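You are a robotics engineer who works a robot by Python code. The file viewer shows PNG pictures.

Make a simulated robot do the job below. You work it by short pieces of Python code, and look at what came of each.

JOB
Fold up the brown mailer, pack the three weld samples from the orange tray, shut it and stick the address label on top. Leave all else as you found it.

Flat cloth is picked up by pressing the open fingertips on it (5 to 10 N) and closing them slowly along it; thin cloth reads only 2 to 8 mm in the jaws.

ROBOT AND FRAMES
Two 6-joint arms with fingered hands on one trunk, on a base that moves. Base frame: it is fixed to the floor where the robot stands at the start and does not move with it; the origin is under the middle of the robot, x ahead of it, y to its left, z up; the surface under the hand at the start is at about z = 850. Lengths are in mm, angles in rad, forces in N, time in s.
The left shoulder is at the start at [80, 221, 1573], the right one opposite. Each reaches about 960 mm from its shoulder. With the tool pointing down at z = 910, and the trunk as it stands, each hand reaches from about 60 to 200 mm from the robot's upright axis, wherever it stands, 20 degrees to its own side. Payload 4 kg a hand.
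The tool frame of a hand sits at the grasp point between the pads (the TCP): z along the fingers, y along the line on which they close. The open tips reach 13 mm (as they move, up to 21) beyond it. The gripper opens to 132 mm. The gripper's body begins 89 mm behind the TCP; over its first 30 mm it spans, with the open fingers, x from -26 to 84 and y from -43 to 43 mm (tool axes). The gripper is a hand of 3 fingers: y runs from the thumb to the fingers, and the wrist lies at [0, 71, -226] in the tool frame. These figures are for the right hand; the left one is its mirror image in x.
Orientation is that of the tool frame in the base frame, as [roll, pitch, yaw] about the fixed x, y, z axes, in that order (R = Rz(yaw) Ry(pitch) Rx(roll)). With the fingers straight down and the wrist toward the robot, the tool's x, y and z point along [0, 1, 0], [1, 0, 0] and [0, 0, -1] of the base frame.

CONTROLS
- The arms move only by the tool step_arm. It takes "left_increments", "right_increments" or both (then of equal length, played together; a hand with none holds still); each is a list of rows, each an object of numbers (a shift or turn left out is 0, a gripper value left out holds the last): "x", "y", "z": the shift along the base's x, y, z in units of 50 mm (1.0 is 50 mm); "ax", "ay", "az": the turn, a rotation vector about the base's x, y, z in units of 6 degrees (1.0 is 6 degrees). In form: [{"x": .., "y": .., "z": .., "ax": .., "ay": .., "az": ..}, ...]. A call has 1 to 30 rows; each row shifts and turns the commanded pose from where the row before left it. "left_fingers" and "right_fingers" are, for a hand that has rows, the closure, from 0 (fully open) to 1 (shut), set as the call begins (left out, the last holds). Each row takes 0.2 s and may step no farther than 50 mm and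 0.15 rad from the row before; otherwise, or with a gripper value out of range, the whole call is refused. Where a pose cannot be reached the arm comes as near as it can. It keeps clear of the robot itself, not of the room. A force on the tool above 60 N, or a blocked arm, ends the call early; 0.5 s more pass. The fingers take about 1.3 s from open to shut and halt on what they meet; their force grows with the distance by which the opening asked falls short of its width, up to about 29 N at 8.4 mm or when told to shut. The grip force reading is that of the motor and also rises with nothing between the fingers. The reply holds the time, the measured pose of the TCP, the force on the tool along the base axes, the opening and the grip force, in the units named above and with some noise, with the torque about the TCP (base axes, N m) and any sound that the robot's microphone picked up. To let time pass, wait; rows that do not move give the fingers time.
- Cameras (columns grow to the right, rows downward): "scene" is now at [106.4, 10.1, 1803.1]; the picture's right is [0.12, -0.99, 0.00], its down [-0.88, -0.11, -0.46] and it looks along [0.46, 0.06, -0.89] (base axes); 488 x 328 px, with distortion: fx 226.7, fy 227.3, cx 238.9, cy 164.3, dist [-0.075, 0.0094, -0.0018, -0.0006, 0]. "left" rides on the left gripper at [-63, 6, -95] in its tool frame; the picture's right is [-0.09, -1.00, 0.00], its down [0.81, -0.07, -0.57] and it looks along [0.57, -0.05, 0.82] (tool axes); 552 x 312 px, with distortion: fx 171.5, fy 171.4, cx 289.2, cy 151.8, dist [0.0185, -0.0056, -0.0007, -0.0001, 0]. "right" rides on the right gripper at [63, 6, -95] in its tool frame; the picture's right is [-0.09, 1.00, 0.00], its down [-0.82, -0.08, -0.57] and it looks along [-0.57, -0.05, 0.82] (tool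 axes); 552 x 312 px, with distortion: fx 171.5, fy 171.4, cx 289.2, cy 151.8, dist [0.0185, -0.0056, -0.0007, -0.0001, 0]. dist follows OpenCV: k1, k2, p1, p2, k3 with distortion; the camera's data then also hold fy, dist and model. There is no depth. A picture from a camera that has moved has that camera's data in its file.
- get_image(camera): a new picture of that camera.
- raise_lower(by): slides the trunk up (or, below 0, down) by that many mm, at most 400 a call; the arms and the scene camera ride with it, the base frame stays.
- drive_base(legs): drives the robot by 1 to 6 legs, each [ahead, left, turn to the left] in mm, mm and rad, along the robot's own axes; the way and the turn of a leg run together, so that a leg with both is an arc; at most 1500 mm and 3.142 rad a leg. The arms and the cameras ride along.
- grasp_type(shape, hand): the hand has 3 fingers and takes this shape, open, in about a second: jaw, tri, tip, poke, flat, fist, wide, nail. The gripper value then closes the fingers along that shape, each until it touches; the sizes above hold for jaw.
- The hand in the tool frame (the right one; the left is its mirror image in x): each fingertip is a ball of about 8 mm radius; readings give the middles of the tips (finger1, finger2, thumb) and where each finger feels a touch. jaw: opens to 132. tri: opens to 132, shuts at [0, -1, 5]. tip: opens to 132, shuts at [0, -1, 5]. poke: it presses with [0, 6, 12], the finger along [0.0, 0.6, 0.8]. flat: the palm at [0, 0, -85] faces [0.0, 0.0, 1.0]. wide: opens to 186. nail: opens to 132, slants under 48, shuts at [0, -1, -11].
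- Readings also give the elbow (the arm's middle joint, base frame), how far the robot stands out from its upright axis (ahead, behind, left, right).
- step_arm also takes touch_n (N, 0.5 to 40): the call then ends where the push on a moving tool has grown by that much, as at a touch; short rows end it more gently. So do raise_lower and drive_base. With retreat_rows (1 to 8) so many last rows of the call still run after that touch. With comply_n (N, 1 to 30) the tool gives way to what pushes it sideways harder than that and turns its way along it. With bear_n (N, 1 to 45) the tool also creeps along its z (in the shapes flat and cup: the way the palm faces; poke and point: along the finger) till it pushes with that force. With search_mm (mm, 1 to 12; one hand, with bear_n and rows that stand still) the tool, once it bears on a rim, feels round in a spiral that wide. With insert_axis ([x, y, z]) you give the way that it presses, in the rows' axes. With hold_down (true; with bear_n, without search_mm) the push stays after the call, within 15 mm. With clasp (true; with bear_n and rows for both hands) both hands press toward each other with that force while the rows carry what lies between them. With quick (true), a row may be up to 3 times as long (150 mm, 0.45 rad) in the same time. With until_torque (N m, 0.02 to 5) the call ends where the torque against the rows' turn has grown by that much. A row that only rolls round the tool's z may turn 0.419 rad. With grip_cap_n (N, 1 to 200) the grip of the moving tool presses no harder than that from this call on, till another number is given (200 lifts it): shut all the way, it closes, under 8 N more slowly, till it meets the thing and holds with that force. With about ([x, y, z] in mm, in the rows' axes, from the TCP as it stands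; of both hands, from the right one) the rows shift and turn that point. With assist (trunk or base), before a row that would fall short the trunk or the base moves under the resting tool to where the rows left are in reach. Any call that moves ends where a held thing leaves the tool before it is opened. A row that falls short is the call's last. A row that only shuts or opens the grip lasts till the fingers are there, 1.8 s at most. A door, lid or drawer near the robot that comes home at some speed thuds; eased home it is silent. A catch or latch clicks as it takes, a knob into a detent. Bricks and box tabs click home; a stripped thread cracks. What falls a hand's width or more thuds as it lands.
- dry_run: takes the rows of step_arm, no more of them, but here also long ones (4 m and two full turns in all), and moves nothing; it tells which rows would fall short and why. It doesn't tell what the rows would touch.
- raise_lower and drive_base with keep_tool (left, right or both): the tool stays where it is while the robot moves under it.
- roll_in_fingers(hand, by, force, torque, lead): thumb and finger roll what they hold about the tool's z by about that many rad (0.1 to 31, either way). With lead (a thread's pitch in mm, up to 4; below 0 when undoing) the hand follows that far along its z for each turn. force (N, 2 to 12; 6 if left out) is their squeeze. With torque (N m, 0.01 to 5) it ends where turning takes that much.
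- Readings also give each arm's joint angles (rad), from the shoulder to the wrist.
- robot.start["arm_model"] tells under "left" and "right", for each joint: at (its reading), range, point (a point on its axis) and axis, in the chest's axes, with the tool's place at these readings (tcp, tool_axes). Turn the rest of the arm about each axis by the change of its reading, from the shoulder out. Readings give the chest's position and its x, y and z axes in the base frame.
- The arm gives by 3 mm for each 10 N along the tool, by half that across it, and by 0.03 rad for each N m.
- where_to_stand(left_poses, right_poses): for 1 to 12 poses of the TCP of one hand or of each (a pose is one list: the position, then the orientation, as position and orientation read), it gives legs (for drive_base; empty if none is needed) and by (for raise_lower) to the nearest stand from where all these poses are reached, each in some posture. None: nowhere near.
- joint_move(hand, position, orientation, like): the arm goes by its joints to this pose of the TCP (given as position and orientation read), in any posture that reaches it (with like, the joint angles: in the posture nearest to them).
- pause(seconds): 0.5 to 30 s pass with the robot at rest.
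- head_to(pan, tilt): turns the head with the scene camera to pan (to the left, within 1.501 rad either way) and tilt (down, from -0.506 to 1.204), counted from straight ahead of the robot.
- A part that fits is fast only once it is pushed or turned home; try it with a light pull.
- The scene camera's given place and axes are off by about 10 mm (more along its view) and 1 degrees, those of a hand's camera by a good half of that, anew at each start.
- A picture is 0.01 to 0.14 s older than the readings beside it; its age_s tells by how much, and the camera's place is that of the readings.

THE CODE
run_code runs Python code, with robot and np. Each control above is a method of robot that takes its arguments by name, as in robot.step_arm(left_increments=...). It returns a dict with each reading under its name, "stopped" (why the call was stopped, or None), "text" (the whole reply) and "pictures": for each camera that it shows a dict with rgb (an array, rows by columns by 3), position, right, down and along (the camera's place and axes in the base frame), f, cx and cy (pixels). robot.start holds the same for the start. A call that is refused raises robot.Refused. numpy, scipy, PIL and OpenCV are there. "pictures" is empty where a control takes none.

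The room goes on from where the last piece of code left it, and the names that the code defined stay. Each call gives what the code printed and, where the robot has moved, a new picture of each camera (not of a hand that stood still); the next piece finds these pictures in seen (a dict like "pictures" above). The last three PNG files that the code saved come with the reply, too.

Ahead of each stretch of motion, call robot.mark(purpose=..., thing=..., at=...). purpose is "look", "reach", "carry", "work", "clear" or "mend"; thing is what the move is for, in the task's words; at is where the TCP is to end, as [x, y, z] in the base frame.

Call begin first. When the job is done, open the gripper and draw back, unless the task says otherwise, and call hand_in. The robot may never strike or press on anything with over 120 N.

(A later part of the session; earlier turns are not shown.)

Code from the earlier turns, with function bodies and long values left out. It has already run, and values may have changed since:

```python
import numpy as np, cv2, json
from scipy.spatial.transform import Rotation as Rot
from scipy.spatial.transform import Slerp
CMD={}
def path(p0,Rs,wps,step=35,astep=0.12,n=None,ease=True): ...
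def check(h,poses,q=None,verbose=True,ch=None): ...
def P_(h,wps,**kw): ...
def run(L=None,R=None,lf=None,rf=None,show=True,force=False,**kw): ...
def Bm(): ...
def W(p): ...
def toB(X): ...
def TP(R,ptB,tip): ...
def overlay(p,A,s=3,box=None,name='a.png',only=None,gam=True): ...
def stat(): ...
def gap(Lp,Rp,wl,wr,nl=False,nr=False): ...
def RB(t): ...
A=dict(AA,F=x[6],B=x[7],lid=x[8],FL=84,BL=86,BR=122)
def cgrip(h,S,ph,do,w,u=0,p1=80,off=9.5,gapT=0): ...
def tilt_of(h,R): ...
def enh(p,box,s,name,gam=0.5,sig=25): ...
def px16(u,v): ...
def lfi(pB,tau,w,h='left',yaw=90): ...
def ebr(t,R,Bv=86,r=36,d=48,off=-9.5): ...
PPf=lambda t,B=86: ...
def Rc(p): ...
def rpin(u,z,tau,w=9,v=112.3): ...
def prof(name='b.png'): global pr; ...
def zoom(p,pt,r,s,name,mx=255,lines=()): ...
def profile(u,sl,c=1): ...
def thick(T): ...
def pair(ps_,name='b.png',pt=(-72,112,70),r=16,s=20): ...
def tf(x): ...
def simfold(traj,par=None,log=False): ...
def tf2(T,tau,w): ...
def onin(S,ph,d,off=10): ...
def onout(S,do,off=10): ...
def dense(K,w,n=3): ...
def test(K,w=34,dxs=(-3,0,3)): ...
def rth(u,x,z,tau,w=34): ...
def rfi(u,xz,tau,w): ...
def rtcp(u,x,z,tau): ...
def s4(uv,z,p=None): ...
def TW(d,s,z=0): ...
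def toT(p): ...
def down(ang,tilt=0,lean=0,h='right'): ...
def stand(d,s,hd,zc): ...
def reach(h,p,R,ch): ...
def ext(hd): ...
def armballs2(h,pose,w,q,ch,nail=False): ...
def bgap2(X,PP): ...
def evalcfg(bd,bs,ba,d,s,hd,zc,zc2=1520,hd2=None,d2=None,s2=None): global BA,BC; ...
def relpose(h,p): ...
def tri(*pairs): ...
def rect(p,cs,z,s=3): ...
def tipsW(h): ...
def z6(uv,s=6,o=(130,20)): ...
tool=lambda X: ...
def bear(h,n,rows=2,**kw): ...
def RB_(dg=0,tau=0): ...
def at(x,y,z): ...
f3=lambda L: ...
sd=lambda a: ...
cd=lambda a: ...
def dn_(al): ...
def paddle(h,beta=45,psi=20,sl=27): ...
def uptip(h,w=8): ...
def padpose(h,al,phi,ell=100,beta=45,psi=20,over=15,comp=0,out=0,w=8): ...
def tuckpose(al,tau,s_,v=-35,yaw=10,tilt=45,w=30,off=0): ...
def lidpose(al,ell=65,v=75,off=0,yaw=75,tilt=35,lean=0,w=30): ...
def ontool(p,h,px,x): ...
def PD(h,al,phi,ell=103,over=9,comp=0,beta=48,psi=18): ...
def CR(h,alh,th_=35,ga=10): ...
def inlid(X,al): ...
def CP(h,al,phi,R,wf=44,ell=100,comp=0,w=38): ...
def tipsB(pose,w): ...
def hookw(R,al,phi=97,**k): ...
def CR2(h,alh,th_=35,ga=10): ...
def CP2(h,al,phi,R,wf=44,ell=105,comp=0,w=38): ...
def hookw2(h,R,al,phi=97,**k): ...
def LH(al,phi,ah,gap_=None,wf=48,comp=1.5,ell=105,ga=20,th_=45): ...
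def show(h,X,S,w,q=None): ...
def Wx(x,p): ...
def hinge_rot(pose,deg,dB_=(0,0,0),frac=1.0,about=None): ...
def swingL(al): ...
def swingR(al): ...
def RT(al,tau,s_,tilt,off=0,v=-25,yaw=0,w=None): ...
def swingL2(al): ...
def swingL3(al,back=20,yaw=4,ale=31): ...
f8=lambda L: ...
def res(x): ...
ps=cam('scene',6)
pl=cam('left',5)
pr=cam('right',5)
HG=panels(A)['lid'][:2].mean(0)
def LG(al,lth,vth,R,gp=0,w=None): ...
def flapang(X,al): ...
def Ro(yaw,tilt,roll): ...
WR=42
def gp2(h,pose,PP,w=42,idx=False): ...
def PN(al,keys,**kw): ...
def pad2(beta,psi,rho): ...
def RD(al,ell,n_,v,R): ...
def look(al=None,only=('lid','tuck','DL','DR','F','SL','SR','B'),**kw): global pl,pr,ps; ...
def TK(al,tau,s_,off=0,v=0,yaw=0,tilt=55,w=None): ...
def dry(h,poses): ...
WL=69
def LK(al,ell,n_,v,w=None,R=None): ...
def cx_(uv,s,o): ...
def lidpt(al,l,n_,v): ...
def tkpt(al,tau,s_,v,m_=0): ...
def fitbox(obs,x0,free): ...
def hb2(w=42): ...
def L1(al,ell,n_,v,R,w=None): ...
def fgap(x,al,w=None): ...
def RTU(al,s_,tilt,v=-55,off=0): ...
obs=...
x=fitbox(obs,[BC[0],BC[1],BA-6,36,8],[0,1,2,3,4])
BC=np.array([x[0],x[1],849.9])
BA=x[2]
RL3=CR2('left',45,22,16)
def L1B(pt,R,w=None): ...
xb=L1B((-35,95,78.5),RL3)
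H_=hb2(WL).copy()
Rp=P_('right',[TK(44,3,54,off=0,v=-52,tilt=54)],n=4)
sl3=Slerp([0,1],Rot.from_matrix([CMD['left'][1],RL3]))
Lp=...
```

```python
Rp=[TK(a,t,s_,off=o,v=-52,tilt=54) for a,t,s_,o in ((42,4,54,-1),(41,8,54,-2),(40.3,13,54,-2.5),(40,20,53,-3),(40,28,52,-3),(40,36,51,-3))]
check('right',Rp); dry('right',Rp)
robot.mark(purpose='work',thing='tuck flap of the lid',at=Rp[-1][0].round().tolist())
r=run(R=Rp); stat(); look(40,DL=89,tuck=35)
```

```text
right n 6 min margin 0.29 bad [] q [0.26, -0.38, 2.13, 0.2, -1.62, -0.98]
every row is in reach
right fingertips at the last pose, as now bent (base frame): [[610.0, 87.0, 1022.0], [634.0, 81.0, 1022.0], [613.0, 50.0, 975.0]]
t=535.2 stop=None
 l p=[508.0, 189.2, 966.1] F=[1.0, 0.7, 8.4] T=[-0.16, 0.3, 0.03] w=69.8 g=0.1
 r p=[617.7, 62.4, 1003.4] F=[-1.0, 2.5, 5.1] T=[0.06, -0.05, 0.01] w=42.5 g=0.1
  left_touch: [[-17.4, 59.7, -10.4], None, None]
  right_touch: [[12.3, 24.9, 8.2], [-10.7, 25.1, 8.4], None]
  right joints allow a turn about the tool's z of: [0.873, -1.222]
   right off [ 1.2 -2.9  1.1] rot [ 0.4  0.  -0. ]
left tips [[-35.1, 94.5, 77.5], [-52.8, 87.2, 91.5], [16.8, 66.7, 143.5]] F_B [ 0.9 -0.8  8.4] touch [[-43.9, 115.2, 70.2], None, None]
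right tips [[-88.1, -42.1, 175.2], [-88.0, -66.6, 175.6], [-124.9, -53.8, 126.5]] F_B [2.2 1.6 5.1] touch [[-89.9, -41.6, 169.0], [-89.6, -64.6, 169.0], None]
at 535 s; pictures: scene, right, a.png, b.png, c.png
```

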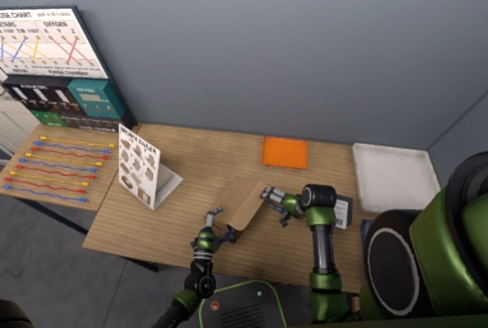

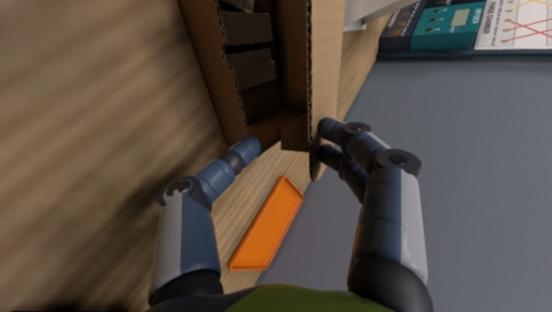

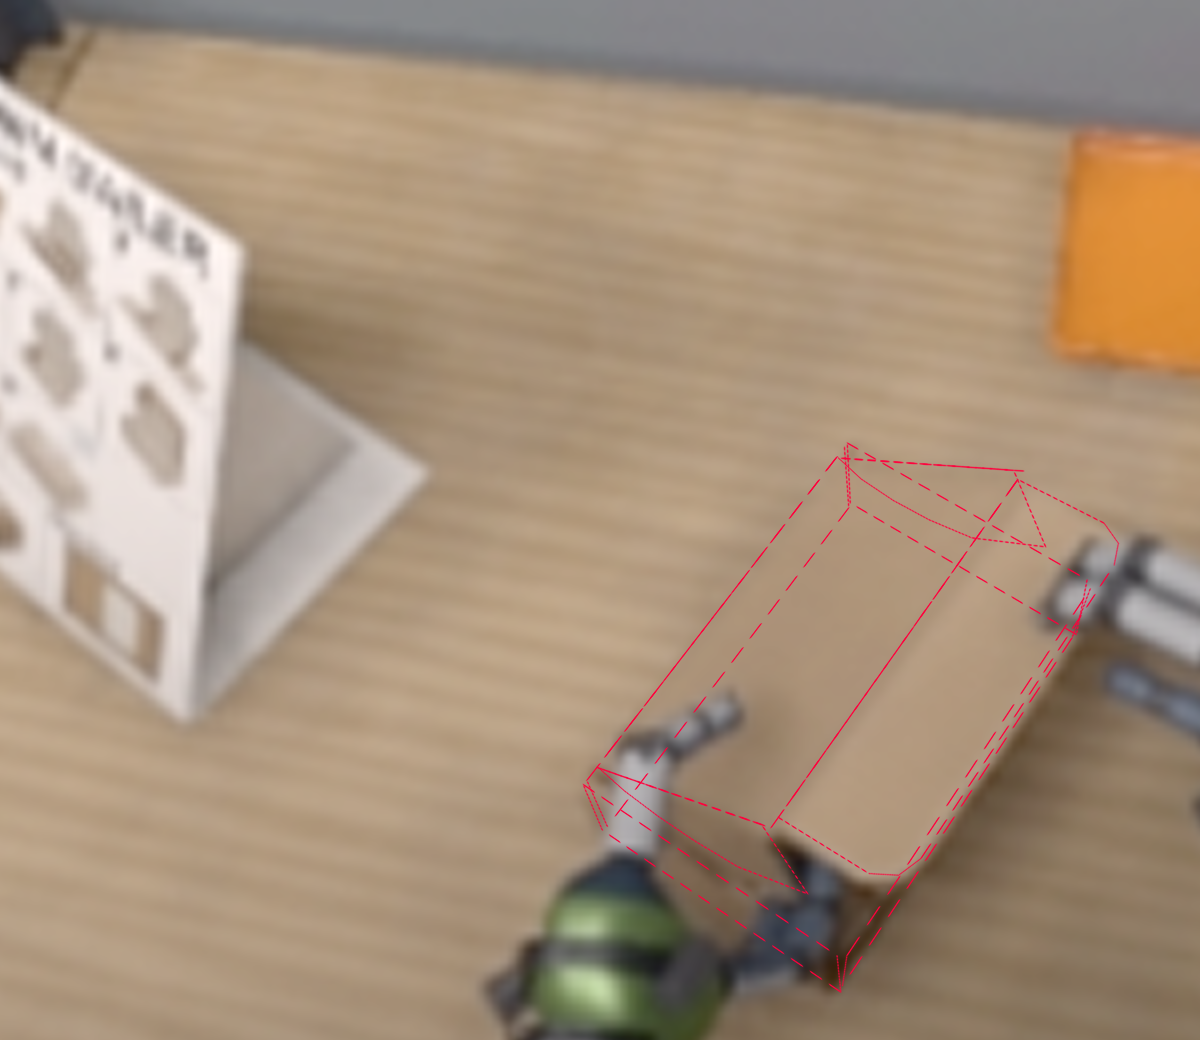

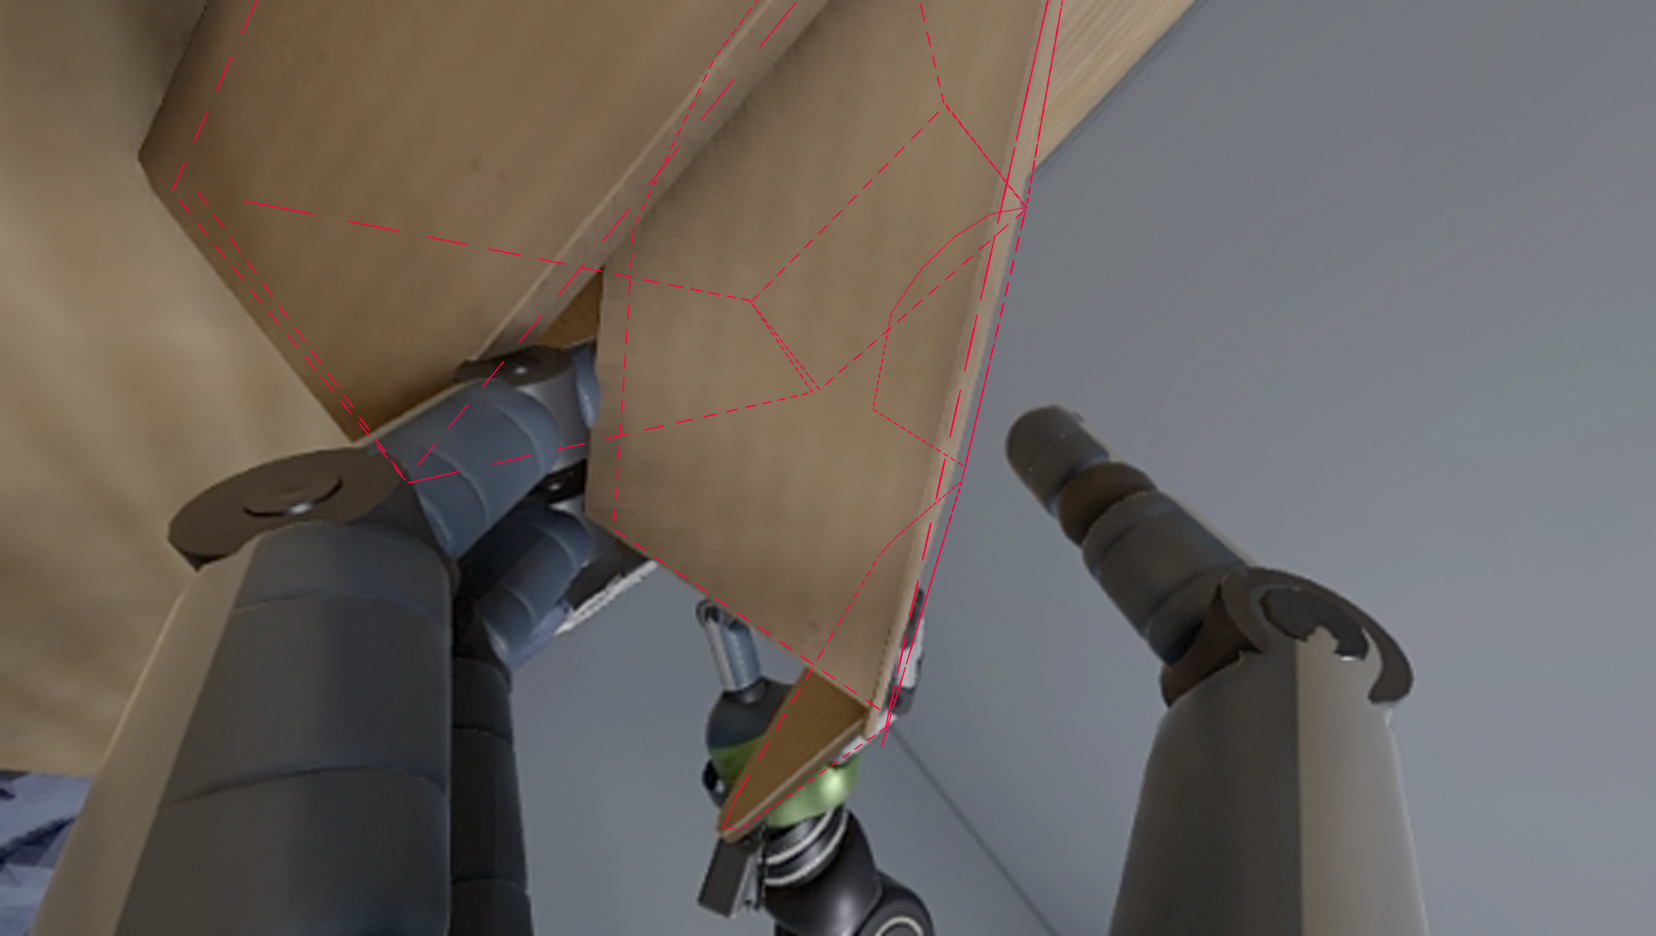

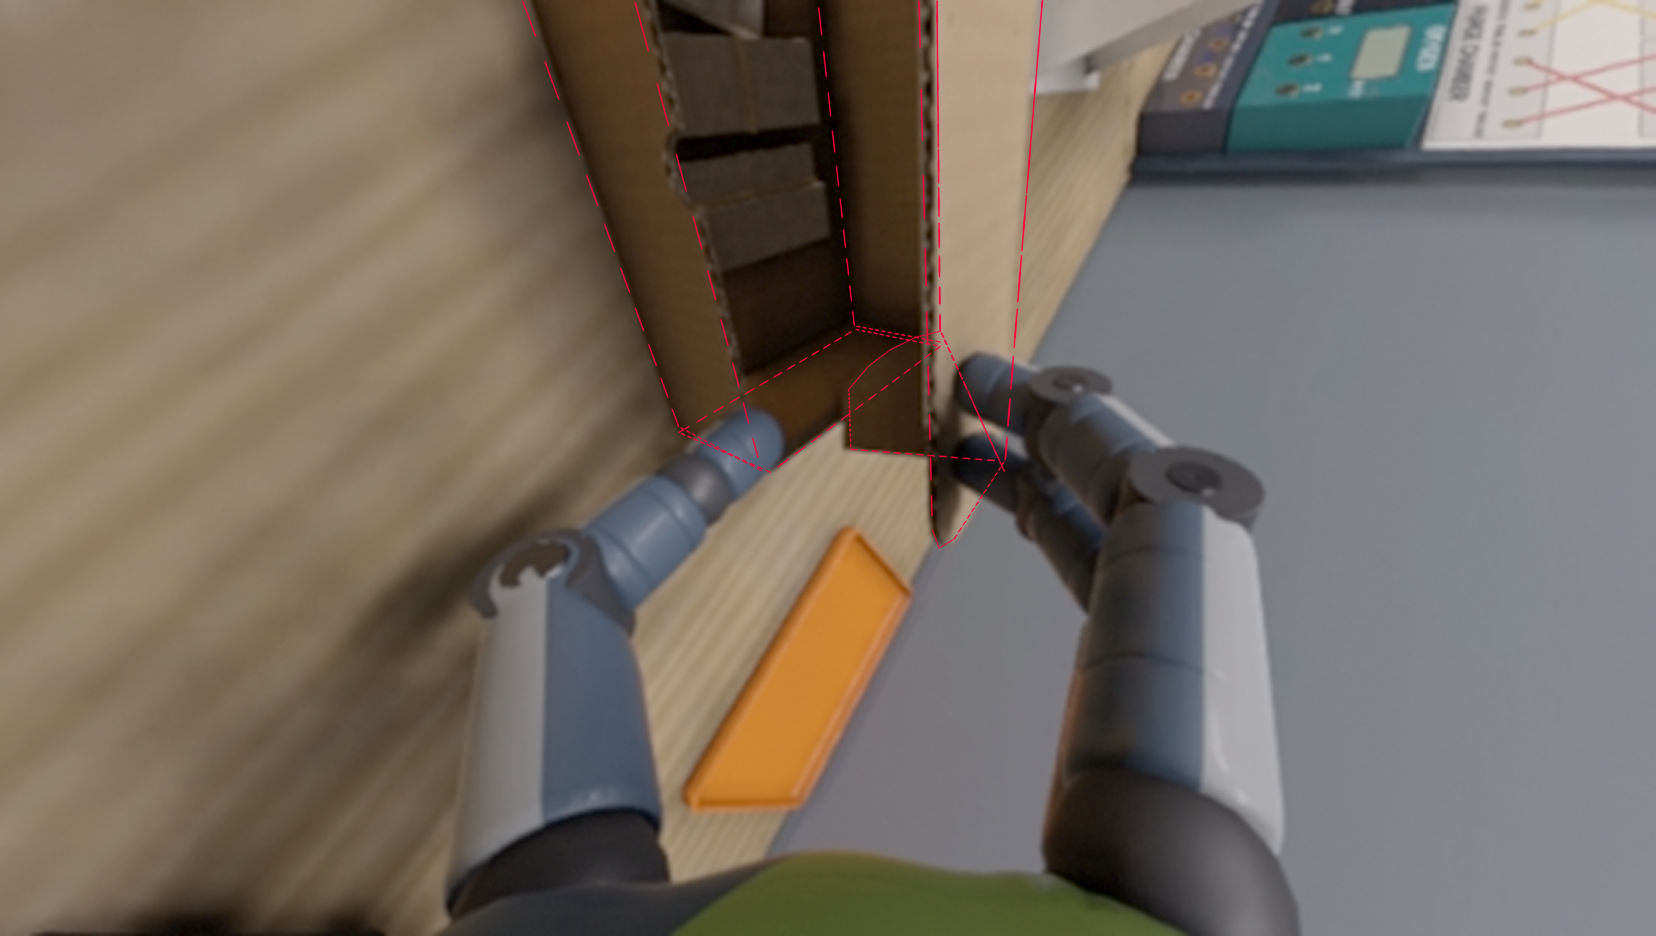

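```python
Rp=[TK(39.5,t,s_,off=-3,v=-52,tilt=54) for t,s_ in ((44,50.5),(52,50),(60,49.5),(68,49.5),(76,49.5),(84,50))]
check('right',Rp); dry('right',Rp); print(gp2('right',Rp[-1],PN(39.5,('F','lid','tuck'),tuck=84),idx=True))
robot.mark(purpose='work',thing='tuck flap of the lid',at=Rp[-1][0].round().tolist())
r=run(R=Rp); stat(); look(39.5,DL=89,tuck=84)
```

```text
right n 6 min margin 0.41 bad [] q [0.23, -0.36, 1.99, 0.2, -1.5, -0.98]
every row is in reach
right fingertips at the last pose, as now bent (base frame): [[613.0, 97.0, 981.0], [636.0, 91.0, 981.0], [616.0, 59.0, 933.0]]
{'F': (28.3, 24), 'lid': (34.5, 4), 'tuck': (-3.0, 0)}
t=537.3 stop=None
 l p=[507.9, 188.8, 965.9] F=[1.7, 0.6, 7.6] T=[-0.14, 0.24, -0.06] w=69.3 g=0.0
 r p=[619.2, 72.1, 961.1] F=[-0.8, -2.0, 3.7] T=[0.09, -0.02, -0.01] w=39.9 g=0.1
  left_touch: [[-16.5, 59.2, -10.5], None, None]
  right_touch: [[6.3, 25.8, 14.0], [-15.4, 24.9, 14.5], None]
  right joints allow a turn about the tool's z of: [3.142, -1.396]
   right off [ 0.4 -2.3  0.3] rot [ 0.4 -0.  -0.3]
left tips [[-34.7, 94.8, 79.1], [-53.2, 87.4, 91.4], [16.4, 66.6, 143.3]] F_B [ 1.  -1.5  7.6] touch [[-44.5, 115.0, 71.0], None, None]
right tips [[-82.9, -40.7, 129.1], [-82.4, -64.7, 129.0], [-115.1, -52.9, 84.2]] F_B [-2.1  0.3  3.7] touch [[-74.8, -46.8, 124.0], [-75.1, -68.5, 123.0], None]
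at 537 s; pictures: scene, right, a.png, b.png, c.png
```

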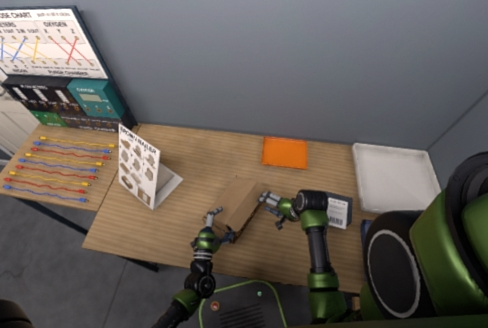

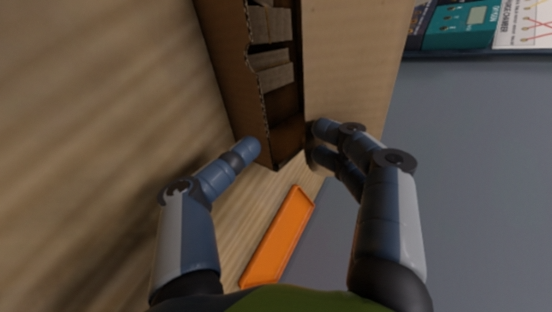

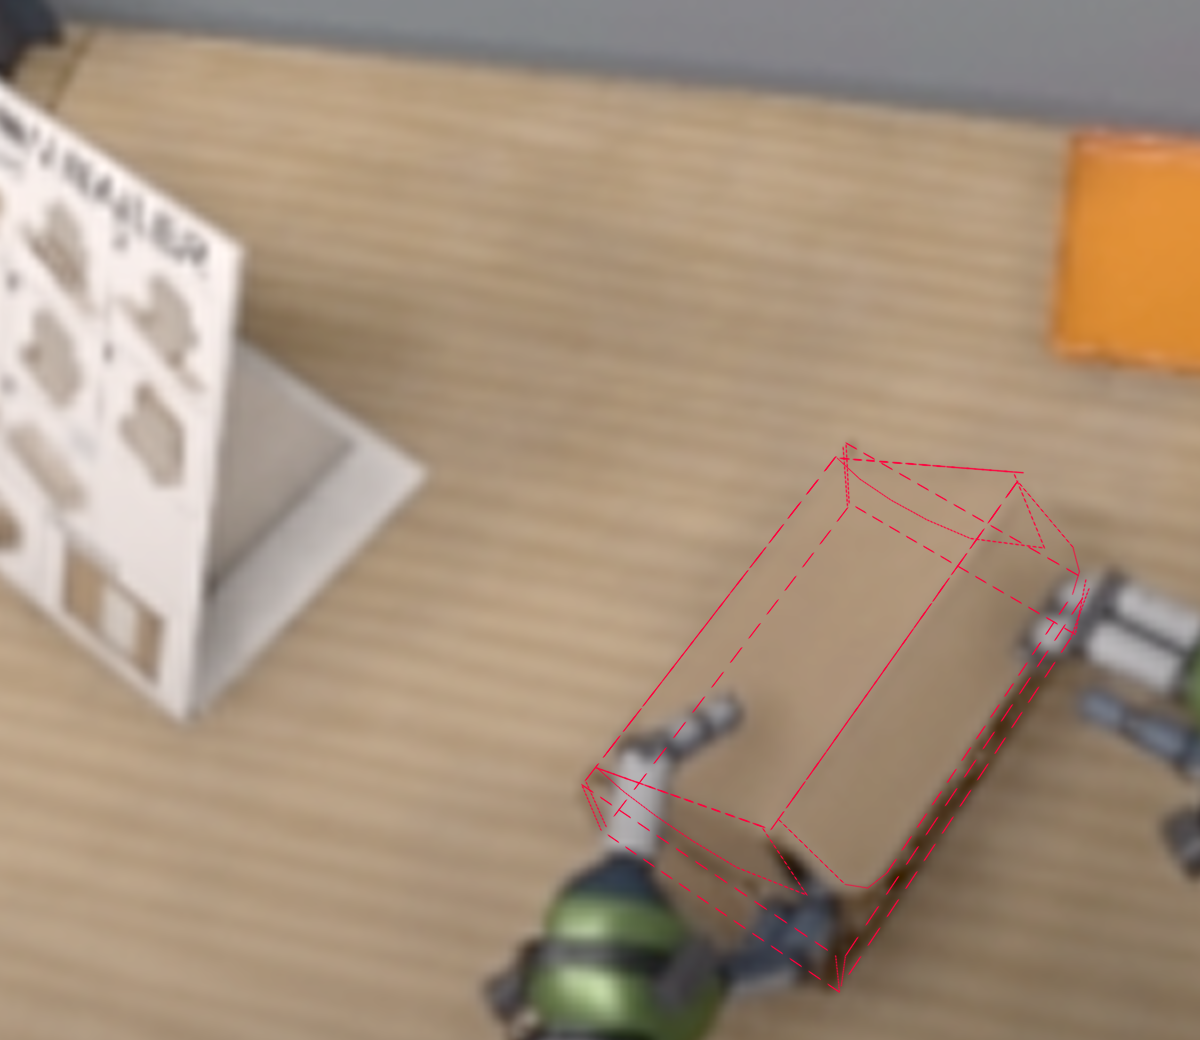

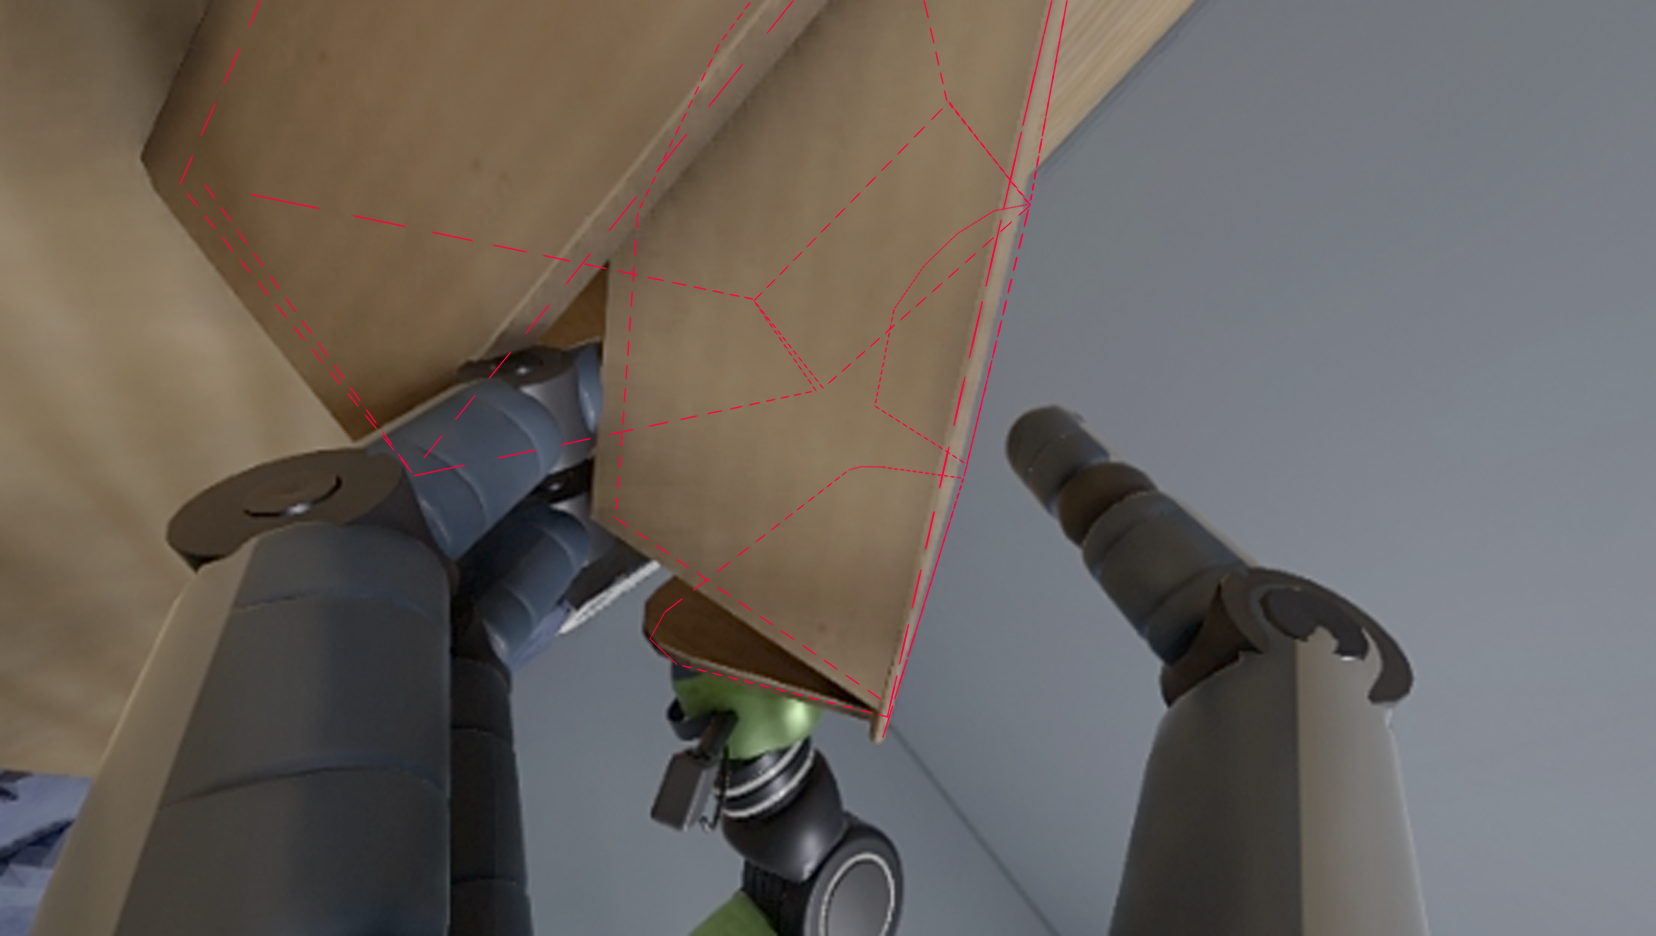

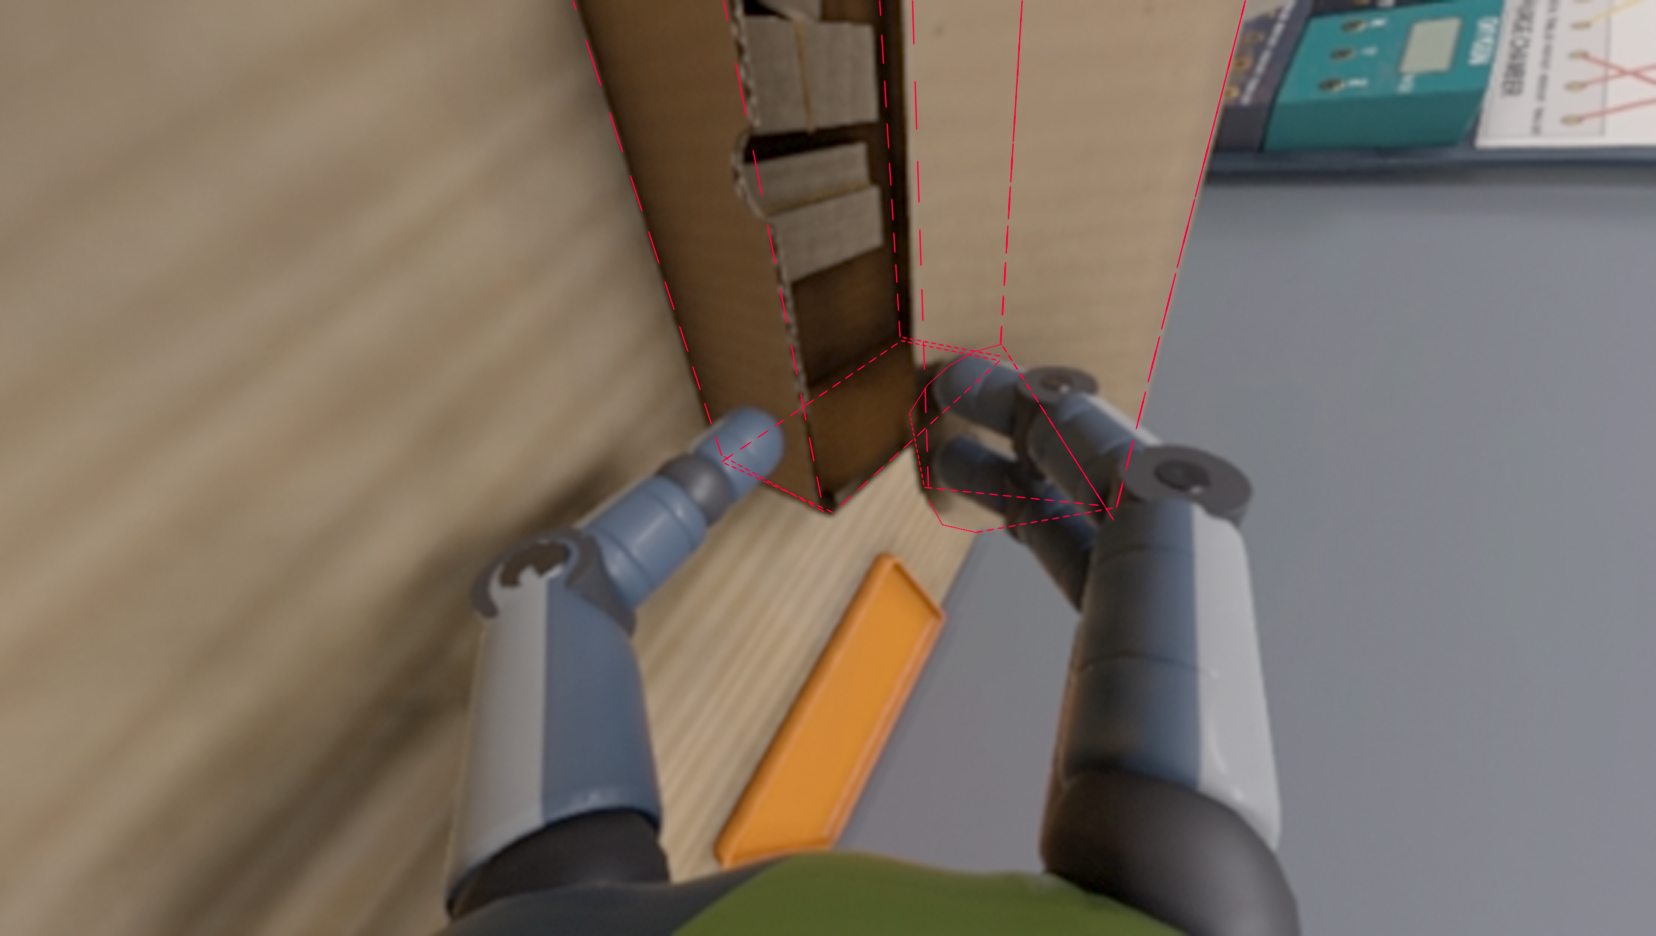

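```python
AL=39.3
def LP(al,ell=78,v=35,off=0,ga=65,th_=0,ah=None):
    R=CR2('left',al if ah is None else ah,th_,ga); d,n=dn_(al); F=np.array([[12,WL/2+8,5],[-12,WL/2+8,5]]); k=np.argmax((F@R.T)@(Bm()@n)+[1e-6,0])
    c=(F.mean(0)@R.T)@Bm(); e=((F[k]-F.mean(0))@R.T)@(Bm()@n)
    return (W(HG+ell*d-(10.5+off+e)*n+[0,v,0]-c),R)
for ga,th_,dah in ((65,0,0),(50,0,0),(65,20,20),(50,20,20),(75,0,0),(65,35,35)):
    o=[]; prev=CMD['left']; poses=[]
    for al in (39,24,0):
        x_=LP(al,ga=ga,th_=th_,ah=al+dah*0); poses+=path(*prev,[x_]); prev=x_
        o.append(gp2('left',x_,PN(al,('lid',)),w=WL,idx=True)['lid'])
    print(ga,th_,o,np.degrees(Rot.from_matrix(LP(39,ga=ga,th_=th_)[1]@CMD['left'][1].T).magnitude()).round(0)); qs,_,_=check('left',poses); print('   wrist pitch',[round(q[4],2) for q in qs], gap([LP(24,ga=ga,th_=th_)],[TK(24,106,46,v=-52,tilt=54)],WL,WR))
```

```text
65 0 [(1.0, 12), (1.0, 0), (1.0, 0)] 52.0
left n 15 min margin 0.00 bad [(1, np.float64(18.1)), (2, np.float64(494.1)), (3, np.float64(503.1)), (4, np.float64(566.3)), (5, np.float64(475.5)), (6, np.float64(708.8)), (7, np.float64(1223.0)), (8, np.float64(1189.5)), (9, np.float64(1175.7)), (10, np.float64(1175.4)), (11, np.float64(1183.5)), (12, np.float64(1193.8)), (13, np.float64(1204.9)), (14, np.float64(1216.2))] q [0.47, 2.16, 0.03, -2.86, -2.01, 3.0]
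   wrist pitch [np.float64(-0.45), np.float64(-0.24), np.float64(-1.03), np.float64(-1.35), np.float64(-1.33), np.float64(-0.8), np.float64(-1.95), np.float64(-2.01), np.float64(-2.01), np.float64(-2.01), np.float64(-2.01), np.float64(-2.01), np.float64(-2.01), np.float64(-2.01), np.float64(-2.01)] [90]
50 0 [(1.0, 12), (1.0, 12), (1.0, 0)] 39.0
left n 13 min margin 0.00 bad [(1, np.float64(76.0)), (2, np.float64(365.1)), (3, np.float64(451.9)), (4, np.float64(544.4)), (5, np.float64(534.1)), (6, np.float64(1184.7)), (7, np.float64(1169.9)), (8, np.float64(1167.2)), (9, np.float64(1173.2)), (10, np.float64(1181.6)), (11, np.float64(1191.1)), (12, np.float64(1201.0))] q [0.49, 2.16, 0.03, -2.86, -2.01, 3.0]
   wrist pitch [np.float64(-0.45), np.float64(-0.28), np.float64(-0.81), np.float64(-1.13), np.float64(-1.5), np.float64(-1.24), np.float64(-2.01), np.float64(-2.01), np.float64(-2.01), np.float64(-2.01), np.float64(-2.01), np.float64(-2.01), np.float64(-2.01)] [90]
65 20 [(1.0, 12), (1.0, 12), (1.0, 12)] 49.0
left n 15 min margin 0.00 bad [(10, np.float64(2.7)), (11, np.float64(51.6)), (12, np.float64(104.7)), (13, np.float64(157.8)), (14, np.float64(207.9))] q [-0.82, -0.17, 1.9, -2.86, 0.61, 0.15]
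   wrist pitch [np.float64(-0.48), np.float64(-0.26), np.float64(-0.06), np.float64(0.15), np.float64(0.33), np.float64(0.5), np.float64(0.65), np.float64(0.8), np.float64(0.74), np.float64(0.69), np.float64(0.64), np.float64(0.59), np.float64(0.57), np.float64(0.58), np.float64(0.61)] [90]
50 20 [(1.0, 12), (1.0, 12), (1.0, 12)] 34.0
left n 12 min margin 0.00 bad [(7, np.float64(3.4)), (8, np.float64(78.2)), (9, np.float64(149.7)), (10, np.float64(207.0)), (11, np.float64(254.9))] q [-0.78, -0.29, 1.95, -2.86, 0.32, 0.48]
   wrist pitch [np.float64(-0.43), np.float64(-0.18), np.float64(0.07), np.float64(0.28), np.float64(0.48), np.float64(0.41), np.float64(0.34), np.float64(0.28), np.float64(0.24), np.float64(0.24), np.float64(0.27), np.float64(0.32)] [89]
75 0 [(1.0, 12), (1.0, 12), (1.0, 0)] 61.0
left n 16 min margin 0.00 bad [(1, np.float64(5.5)), (2, np.float64(555.3)), (3, np.float64(1187.1)), (4, np.float64(1182.1)), (5, np.float64(1175.6)), (6, np.float64(1168.5)), (7, np.float64(1161.1)), (8, np.float64(1153.8)), (9, np.float64(1160.5)), (10, np.float64(1168.9)), (11, np.float64(1177.8)), (12, np.float64(1189.9)), (13, np.float64(1202.1)), (14, np.float64(1214.5)), (15, np.float64(1226.9))] q [0.44, 2.16, 0.03, -2.86, -2.01, 3.0]
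   wrist pitch [np.float64(-0.45), np.float64(-0.22), np.float64(-1.07), np.float64(-2.01), np.float64(-2.01), np.float64(-2.01), np.float64(-2.01), np.float64(-2.01), np.float64(-2.01), np.float64(-2.01), np.float64(-2.01), np.float64(-2.01), np.float64(-2.01), np.float64(-2.01), np.float64(-2.01), np.float64(-2.01)] [86]
65 35 [(1.0, 12), (1.0, 12), (1.0, 12)] 52.0
left n 15 min margin 0.00 bad [(6, np.float64(20.2)), (7, np.float64(36.9)), (8, np.float64(23.0)), (9, np.float64(5.4))] q [-0.99, -0.1, 1.61, -1.15, -0.68, -2.44]
   wrist pitch [np.float64(-0.5), np.float64(-0.32), np.float64(-0.16), np.float64(-0.16), np.float64(-0.3), np.float64(-0.46), np.float64(-0.61), np.float64(-0.76), np.float64(-0.71), np.float64(-0.67), np.float64(-0.65), np.float64(-0.63), np.float64(-0.63), np.float64(-0.65), np.float64(-0.68)] [90]
at 537 s; pictures: none, as the robot has not moved
```

```python
HL=hb2(WL).copy(); HL[:,0]*=-1
def LPR(al,R,ell=75,v=40,off=0,k=None):
    d,n=dn_(al); X=(HL[:,:3]@R.T)@Bm(); dep=X@n+HL[:,3]
    if k is None: k=int(dep.argmax())
    return (W(HG+ell*d-(1.5+HL[k,3]+off+(0.8 if k in(0,12) else 0))*n+[0,v,0]-X[k]),R),k,np.sort(dep)[::-1]
res_=[]
for ah in (45,60,75,90,105,120):
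  for th_ in (25,40,55,70):
    for ga in (10,30,45,60):
        R=CR2('left',ah,th_,ga); ks=[LPR(al,R)[1] for al in (39,24,12,0)]
        if not all(k in (0,12,24) for k in ks): continue
        prev=CMD['left']; poses=[]
        for al in (39,20,0): x_=LPR(al,R)[0]; poses+=path(*prev,[x_],step=50,astep=.15); prev=x_
        qs,bad,m=check('left',poses,verbose=False)
        if bad: continue
        res_.append((round(np.degrees(Rot.from_matrix(R@CMD['left'][1].T).magnitude())),ah,th_,ga,ks,round(m,2),round(min(abs(q[4]) for q in qs),2),np.round(qs[-1],1).tolist()))
for r_ in sorted(res_)[:30]: print(r_)
```

```text
(20, 60, 25, 30, [0, 0, 0, 0], np.float64(0.08), np.float64(0.0), [-0.5, -0.3, 1.7, -2.8, 0.0, 0.4])
(23, 60, 40, 30, [12, 0, 0, 0], np.float64(0.7), np.float64(0.27), [-0.6, -0.3, 1.8, -0.9, -0.4, -1.6])
(29, 45, 25, 45, [12, 0, 0, 0], np.float64(0.19), np.float64(0.11), [-0.5, -0.2, 1.7, -2.6, 0.2, -0.1])
(31, 75, 40, 30, [0, 0, 0, 0], np.float64(0.71), np.float64(0.25), [-0.5, -0.2, 1.7, -0.2, -0.4, -2.1])
(32, 75, 25, 30, [0, 0, 0, 0], np.float64(0.5), np.float64(0.1), [-0.4, -0.2, 1.6, -2.0, 0.2, -0.2])
(33, 60, 40, 45, [12, 0, 0, 0], np.float64(0.15), np.float64(0.14), [-0.5, -0.2, 1.8, -0.1, -0.4, -2.6])
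(33, 60, 55, 30, [12, 0, 0, 0], np.float64(0.68), np.float64(0.5), [-0.8, -0.2, 1.7, -1.0, -0.8, -1.7])
(34, 45, 40, 45, [12, 12, 0, 0], np.float64(0.41), np.float64(0.26), [-0.7, -0.2, 1.8, -0.7, -0.4, -2.1])
(37, 75, 55, 30, [0, 0, 0, 0], np.float64(0.67), np.float64(0.42), [-0.6, -0.2, 1.8, -0.6, -0.7, -1.9])
(38, 75, 40, 45, [0, 0, 0, 0], np.float64(0.14), np.float64(0.14), [-0.4, -0.1, 1.7, 0.4, -0.5, -2.9])
(39, 75, 55, 10, [0, 0, 0, 0], np.float64(0.68), np.float64(0.63), [-0.8, -0.2, 1.8, -1.0, -0.9, -1.3])
(40, 60, 55, 45, [12, 12, 0, 0], np.float64(0.52), np.float64(0.35), [-0.7, -0.1, 1.7, -0.6, -0.7, -2.2])
(42, 75, 55, 45, [12, 0, 0, 0], np.float64(0.34), np.float64(0.24), [-0.6, -0.1, 1.7, -0.1, -0.7, -2.5])
(43, 90, 40, 30, [0, 0, 0, 0], np.float64(0.54), np.float64(0.16), [-0.4, -0.2, 1.7, 0.3, -0.5, -2.4])
(44, 45, 25, 60, [12, 12, 0, 0], np.float64(0.27), np.float64(0.1), [-0.5, -0.1, 1.7, -2.6, 0.6, -0.2])
(44, 45, 55, 45, [12, 12, 12, 12], np.float64(0.68), np.float64(0.46), [-0.8, -0.2, 1.7, -1.0, -0.7, -2.0])
(45, 90, 40, 10, [0, 0, 0, 0], np.float64(0.7), np.float64(0.43), [-0.5, -0.3, 1.7, -0.6, -0.5, -1.3])
(46, 90, 55, 30, [0, 0, 0, 0], np.float64(0.69), np.float64(0.34), [-0.5, -0.1, 1.7, -0.1, -0.7, -2.2])
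(47, 75, 70, 30, [12, 12, 0, 0], np.float64(0.66), np.float64(0.52), [-0.7, -0.0, 1.7, -0.7, -1.0, -1.9])
(48, 90, 40, 45, [0, 0, 0, 0], np.float64(0.24), np.float64(0.13), [-0.3, -0.1, 1.6, -2.4, 0.6, 0.2])
(48, 90, 55, 45, [0, 0, 0, 0], np.float64(0.32), np.float64(0.2), [-0.4, -0.1, 1.7, 0.3, -0.7, -2.7])
(49, 75, 40, 60, [12, 0, 0, 0], np.float64(0.23), np.float64(0.07), [-0.4, -0.0, 1.6, -2.5, 0.7, -0.1])
(49, 90, 55, 10, [0, 0, 0, 0], np.float64(0.67), np.float64(0.54), [-0.6, -0.2, 1.8, -0.6, -0.9, -1.5])
(50, 75, 70, 10, [0, 0, 0, 0], np.float64(0.7), np.float64(0.67), [-0.8, -0.0, 1.7, -0.9, -1.2, -1.5])
(50, 75, 70, 45, [12, 12, 0, 0], np.float64(0.5), np.float64(0.39), [-0.7, -0.0, 1.7, -0.5, -0.9, -2.3])
(51, 60, 55, 60, [12, 12, 12, 0], np.float64(0.07), np.float64(0.25), [-0.7, -0.1, 1.7, -0.2, -0.7, -2.7])
(51, 60, 70, 45, [12, 12, 12, 12], np.float64(0.65), np.float64(0.49), [-0.8, -0.1, 1.7, -0.8, -0.9, -2.2])
(52, 90, 70, 30, [12, 0, 0, 0], np.float64(0.67), np.float64(0.43), [-0.6, -0.0, 1.7, -0.3, -1.0, -2.1])
(53, 90, 70, 45, [12, 0, 0, 0], np.float64(0.38), np.float64(0.31), [-0.5, 0.0, 1.7, -0.1, -0.9, -2.5])
(55, 45, 55, 60, [12, 12, 12, 12], np.float64(0.23), np.float64(0.33), [-0.7, -0.1, 1.7, -0.6, -0.7, -2.6])
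at 537 s; pictures: none, as the robot has not moved
```

```python
RL4=CR2('left',72,55,22); sl4=Slerp([0,1],Rot.from_matrix([CMD['left'][1],RL4]))
for al in (39,24,12,0):
    x_,k,dep=LPR(al,RL4,k=0); print(al,[round(float(v),1) for v in ((HL[:,:3]@RL4.T)@Bm()@dn_(al)[1]+HL[:,3])[[0,4,12,16,24,28]]],inlid(tipsB(x_,WL),al).round(0).tolist())
F1=np.array([-12,WL/2+8,5.])
def LT(pt,t): R=sl4(t).as_matrix(); return (TP(R,pt,F1),R)
print(toB(CMD['left'][0]+CMD['left'][1]@F1))
wps=[LT((-38,98,81.5),0),LT((-44,130,84),0.02),LT((-22,138,128),.45),LT(lidpt(AL,78,-26,112),.85),LPR(AL,RL4,off=9,v=55,k=0)[0],LPR(AL,RL4,off=0.5,v=42,k=0)[0]]
Lp=[wps[0]]+path(*wps[0],wps[1:2],n=2)+path(*wps[1],wps[2:],n=8)
qs,_,_=check('left',Lp); print([round(q[4],2) for q in qs]); dry('left',Lp)
for x_ in Lp: print(gp2('left',x_,PN(AL,('lid','tuck','DL','SL1'),tuck=86,DL=89),w=WL))
print(gap(Lp,None,WL,WR))
```

```text
39 [44.8, 42.4, 43.5, 41.1, -22.6, -42.2] [[91.0, -12.0, 22.0], [75.0, -10.0, 40.0], [40.0, -78.0, -1.0]]
24 [40.8, 34.0, 35.5, 28.7, -15.3, -35.7] [[90.0, -16.0, 22.0], [75.0, -10.0, 40.0], [23.0, -67.0, -1.0]]
12 [35.9, 26.0, 27.7, 17.8, -8.2, -28.2] [[88.0, -19.0, 22.0], [75.0, -10.0, 40.0], [13.0, -55.0, -1.0]]
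0 [29.8, 17.3, 19.0, 6.5, -0.3, -19.1] [[86.0, -21.0, 22.0], [75.0, -10.0, 40.0], [5.0, -41.0, -1.0]]
[-33.   95.   75.5]
left n 11 min margin 0.49 bad [] q [-0.63, -0.17, 1.89, -0.69, -0.83, -1.82]
[np.float64(-0.72), np.float64(-0.74), np.float64(-0.77), np.float64(-0.67), np.float64(-0.6), np.float64(-0.56), np.float64(-0.56), np.float64(-0.62), np.float64(-0.72), np.float64(-0.8), np.float64(-0.83)]
every row is in reach
left fingertips at the last pose, as now bent (base frame): [[557.0, 217.0, 975.0], [572.0, 201.0, 986.0], [614.0, 275.0, 1005.0]]
{'lid': 10.5, 'tuck': 19.5, 'DL': -5.1, 'SL1': 2.5}
{'lid': 9.5, 'tuck': 22.5, 'DL': -4.7, 'SL1': 4.1}
{'lid': 8.5, 'tuck': 28.2, 'DL': 7.8, 'SL1': 11.6}
{'lid': 24.4, 'tuck': 23.0, 'DL': 8.3, 'SL1': 26.0}
{'lid': 24.9, 'tuck': 21.2, 'DL': 9.4, 'SL1': 41.5}
{'lid': 11.2, 'tuck': 19.7, 'DL': 7.9, 'SL1': 53.8}
{'lid': -1.4, 'tuck': 22.1, 'DL': -1.4, 'SL1': 55.3}
{'lid': 12.1, 'tuck': 30.8, 'DL': 12.3, 'SL1': 58.4}
{'lid': 14.4, 'tuck': 33.4, 'DL': 15.2, 'SL1': 58.9}
{'lid': 11.2, 'tuck': 32.6, 'DL': 21.6, 'SL1': 66.4}
{'lid': 1.3, 'tuck': 26.0, 'DL': 32.0, 'SL1': 75.4}
[119, 133, 146, 147, 149, 151, 148, 149, 135, 114, 93]
at 537 s; pictures: scene
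```

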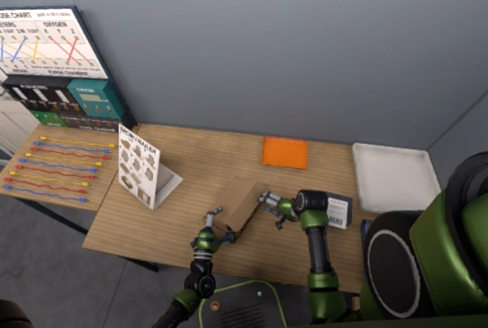

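```python
wps=[LT((-41,100,81),0),LT((-46,131,84),0.02),LT((-26,141,124),.4),LT(lidpt(AL,80,-22,130),.7),LT(lidpt(AL,77,-26,90),1),LPR(AL,RL4,off=8,v=52,k=0)[0],LPR(AL,RL4,off=0.5,v=42,k=0)[0]]
Lp=[wps[0]]+path(*wps[0],wps[1:2],n=2)+path(*wps[1],wps[2:],n=8)
_,bad,m=check('left',Lp); gg=[min(gp2('left',x_,PN(AL,('lid','tuck','DL','SL1'),tuck=86,DL=89),w=WL).values()) for x_ in Lp]; print(gg); assert not bad and min(gg[2:-1])>5
robot.mark(purpose='reach',thing='lid of the mailer',at=Lp[-1][0].round().tolist())
r=run(L=Lp); stat(); look(AL,DL=89,tuck=86)
```

```text
left n 11 min margin 0.48 bad [] q [-0.63, -0.17, 1.89, -0.69, -0.83, -1.82]
[-3.4, -2.1, 7.3, 10.9, 13.0, 9.7, 10.1, 15.1, 15.9, 12.1, 1.3]
t=540.1 stop=None
 l p=[586.2, 240.5, 992.8] F=[-2.4, 1.4, 1.2] T=[-0.01, 0.1, -0.05] w=68.8 g=0.1
 r p=[620.5, 72.9, 959.5] F=[-0.6, 0.7, 0.3] T=[-0.04, 0.02, 0.03] w=41.2 g=0.1
  left_touch: [None, [16.4, 41.6, 13.5], None]
  left joints allow a turn about the tool's z of: [0.524, -5.411]
   left off [-0.6 -1.1 -3.8] rot [-0.1  0.1 -0.1]
left tips [[21.8, 42.5, 121.3], [12.7, 22.7, 132.6], [94.0, 1.0, 150.8]] F_B [0.8 2.7 1.2] touch [None, [10.3, 16.0, 127.0], None]
right tips [[-78.3, -42.8, 129.6], [-78.1, -66.8, 129.7], [-114.1, -53.9, 82.7]] F_B [0.5 0.8 0.3] touch None
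at 540 s; pictures: scene, left, a.png, b.png, c.png
```

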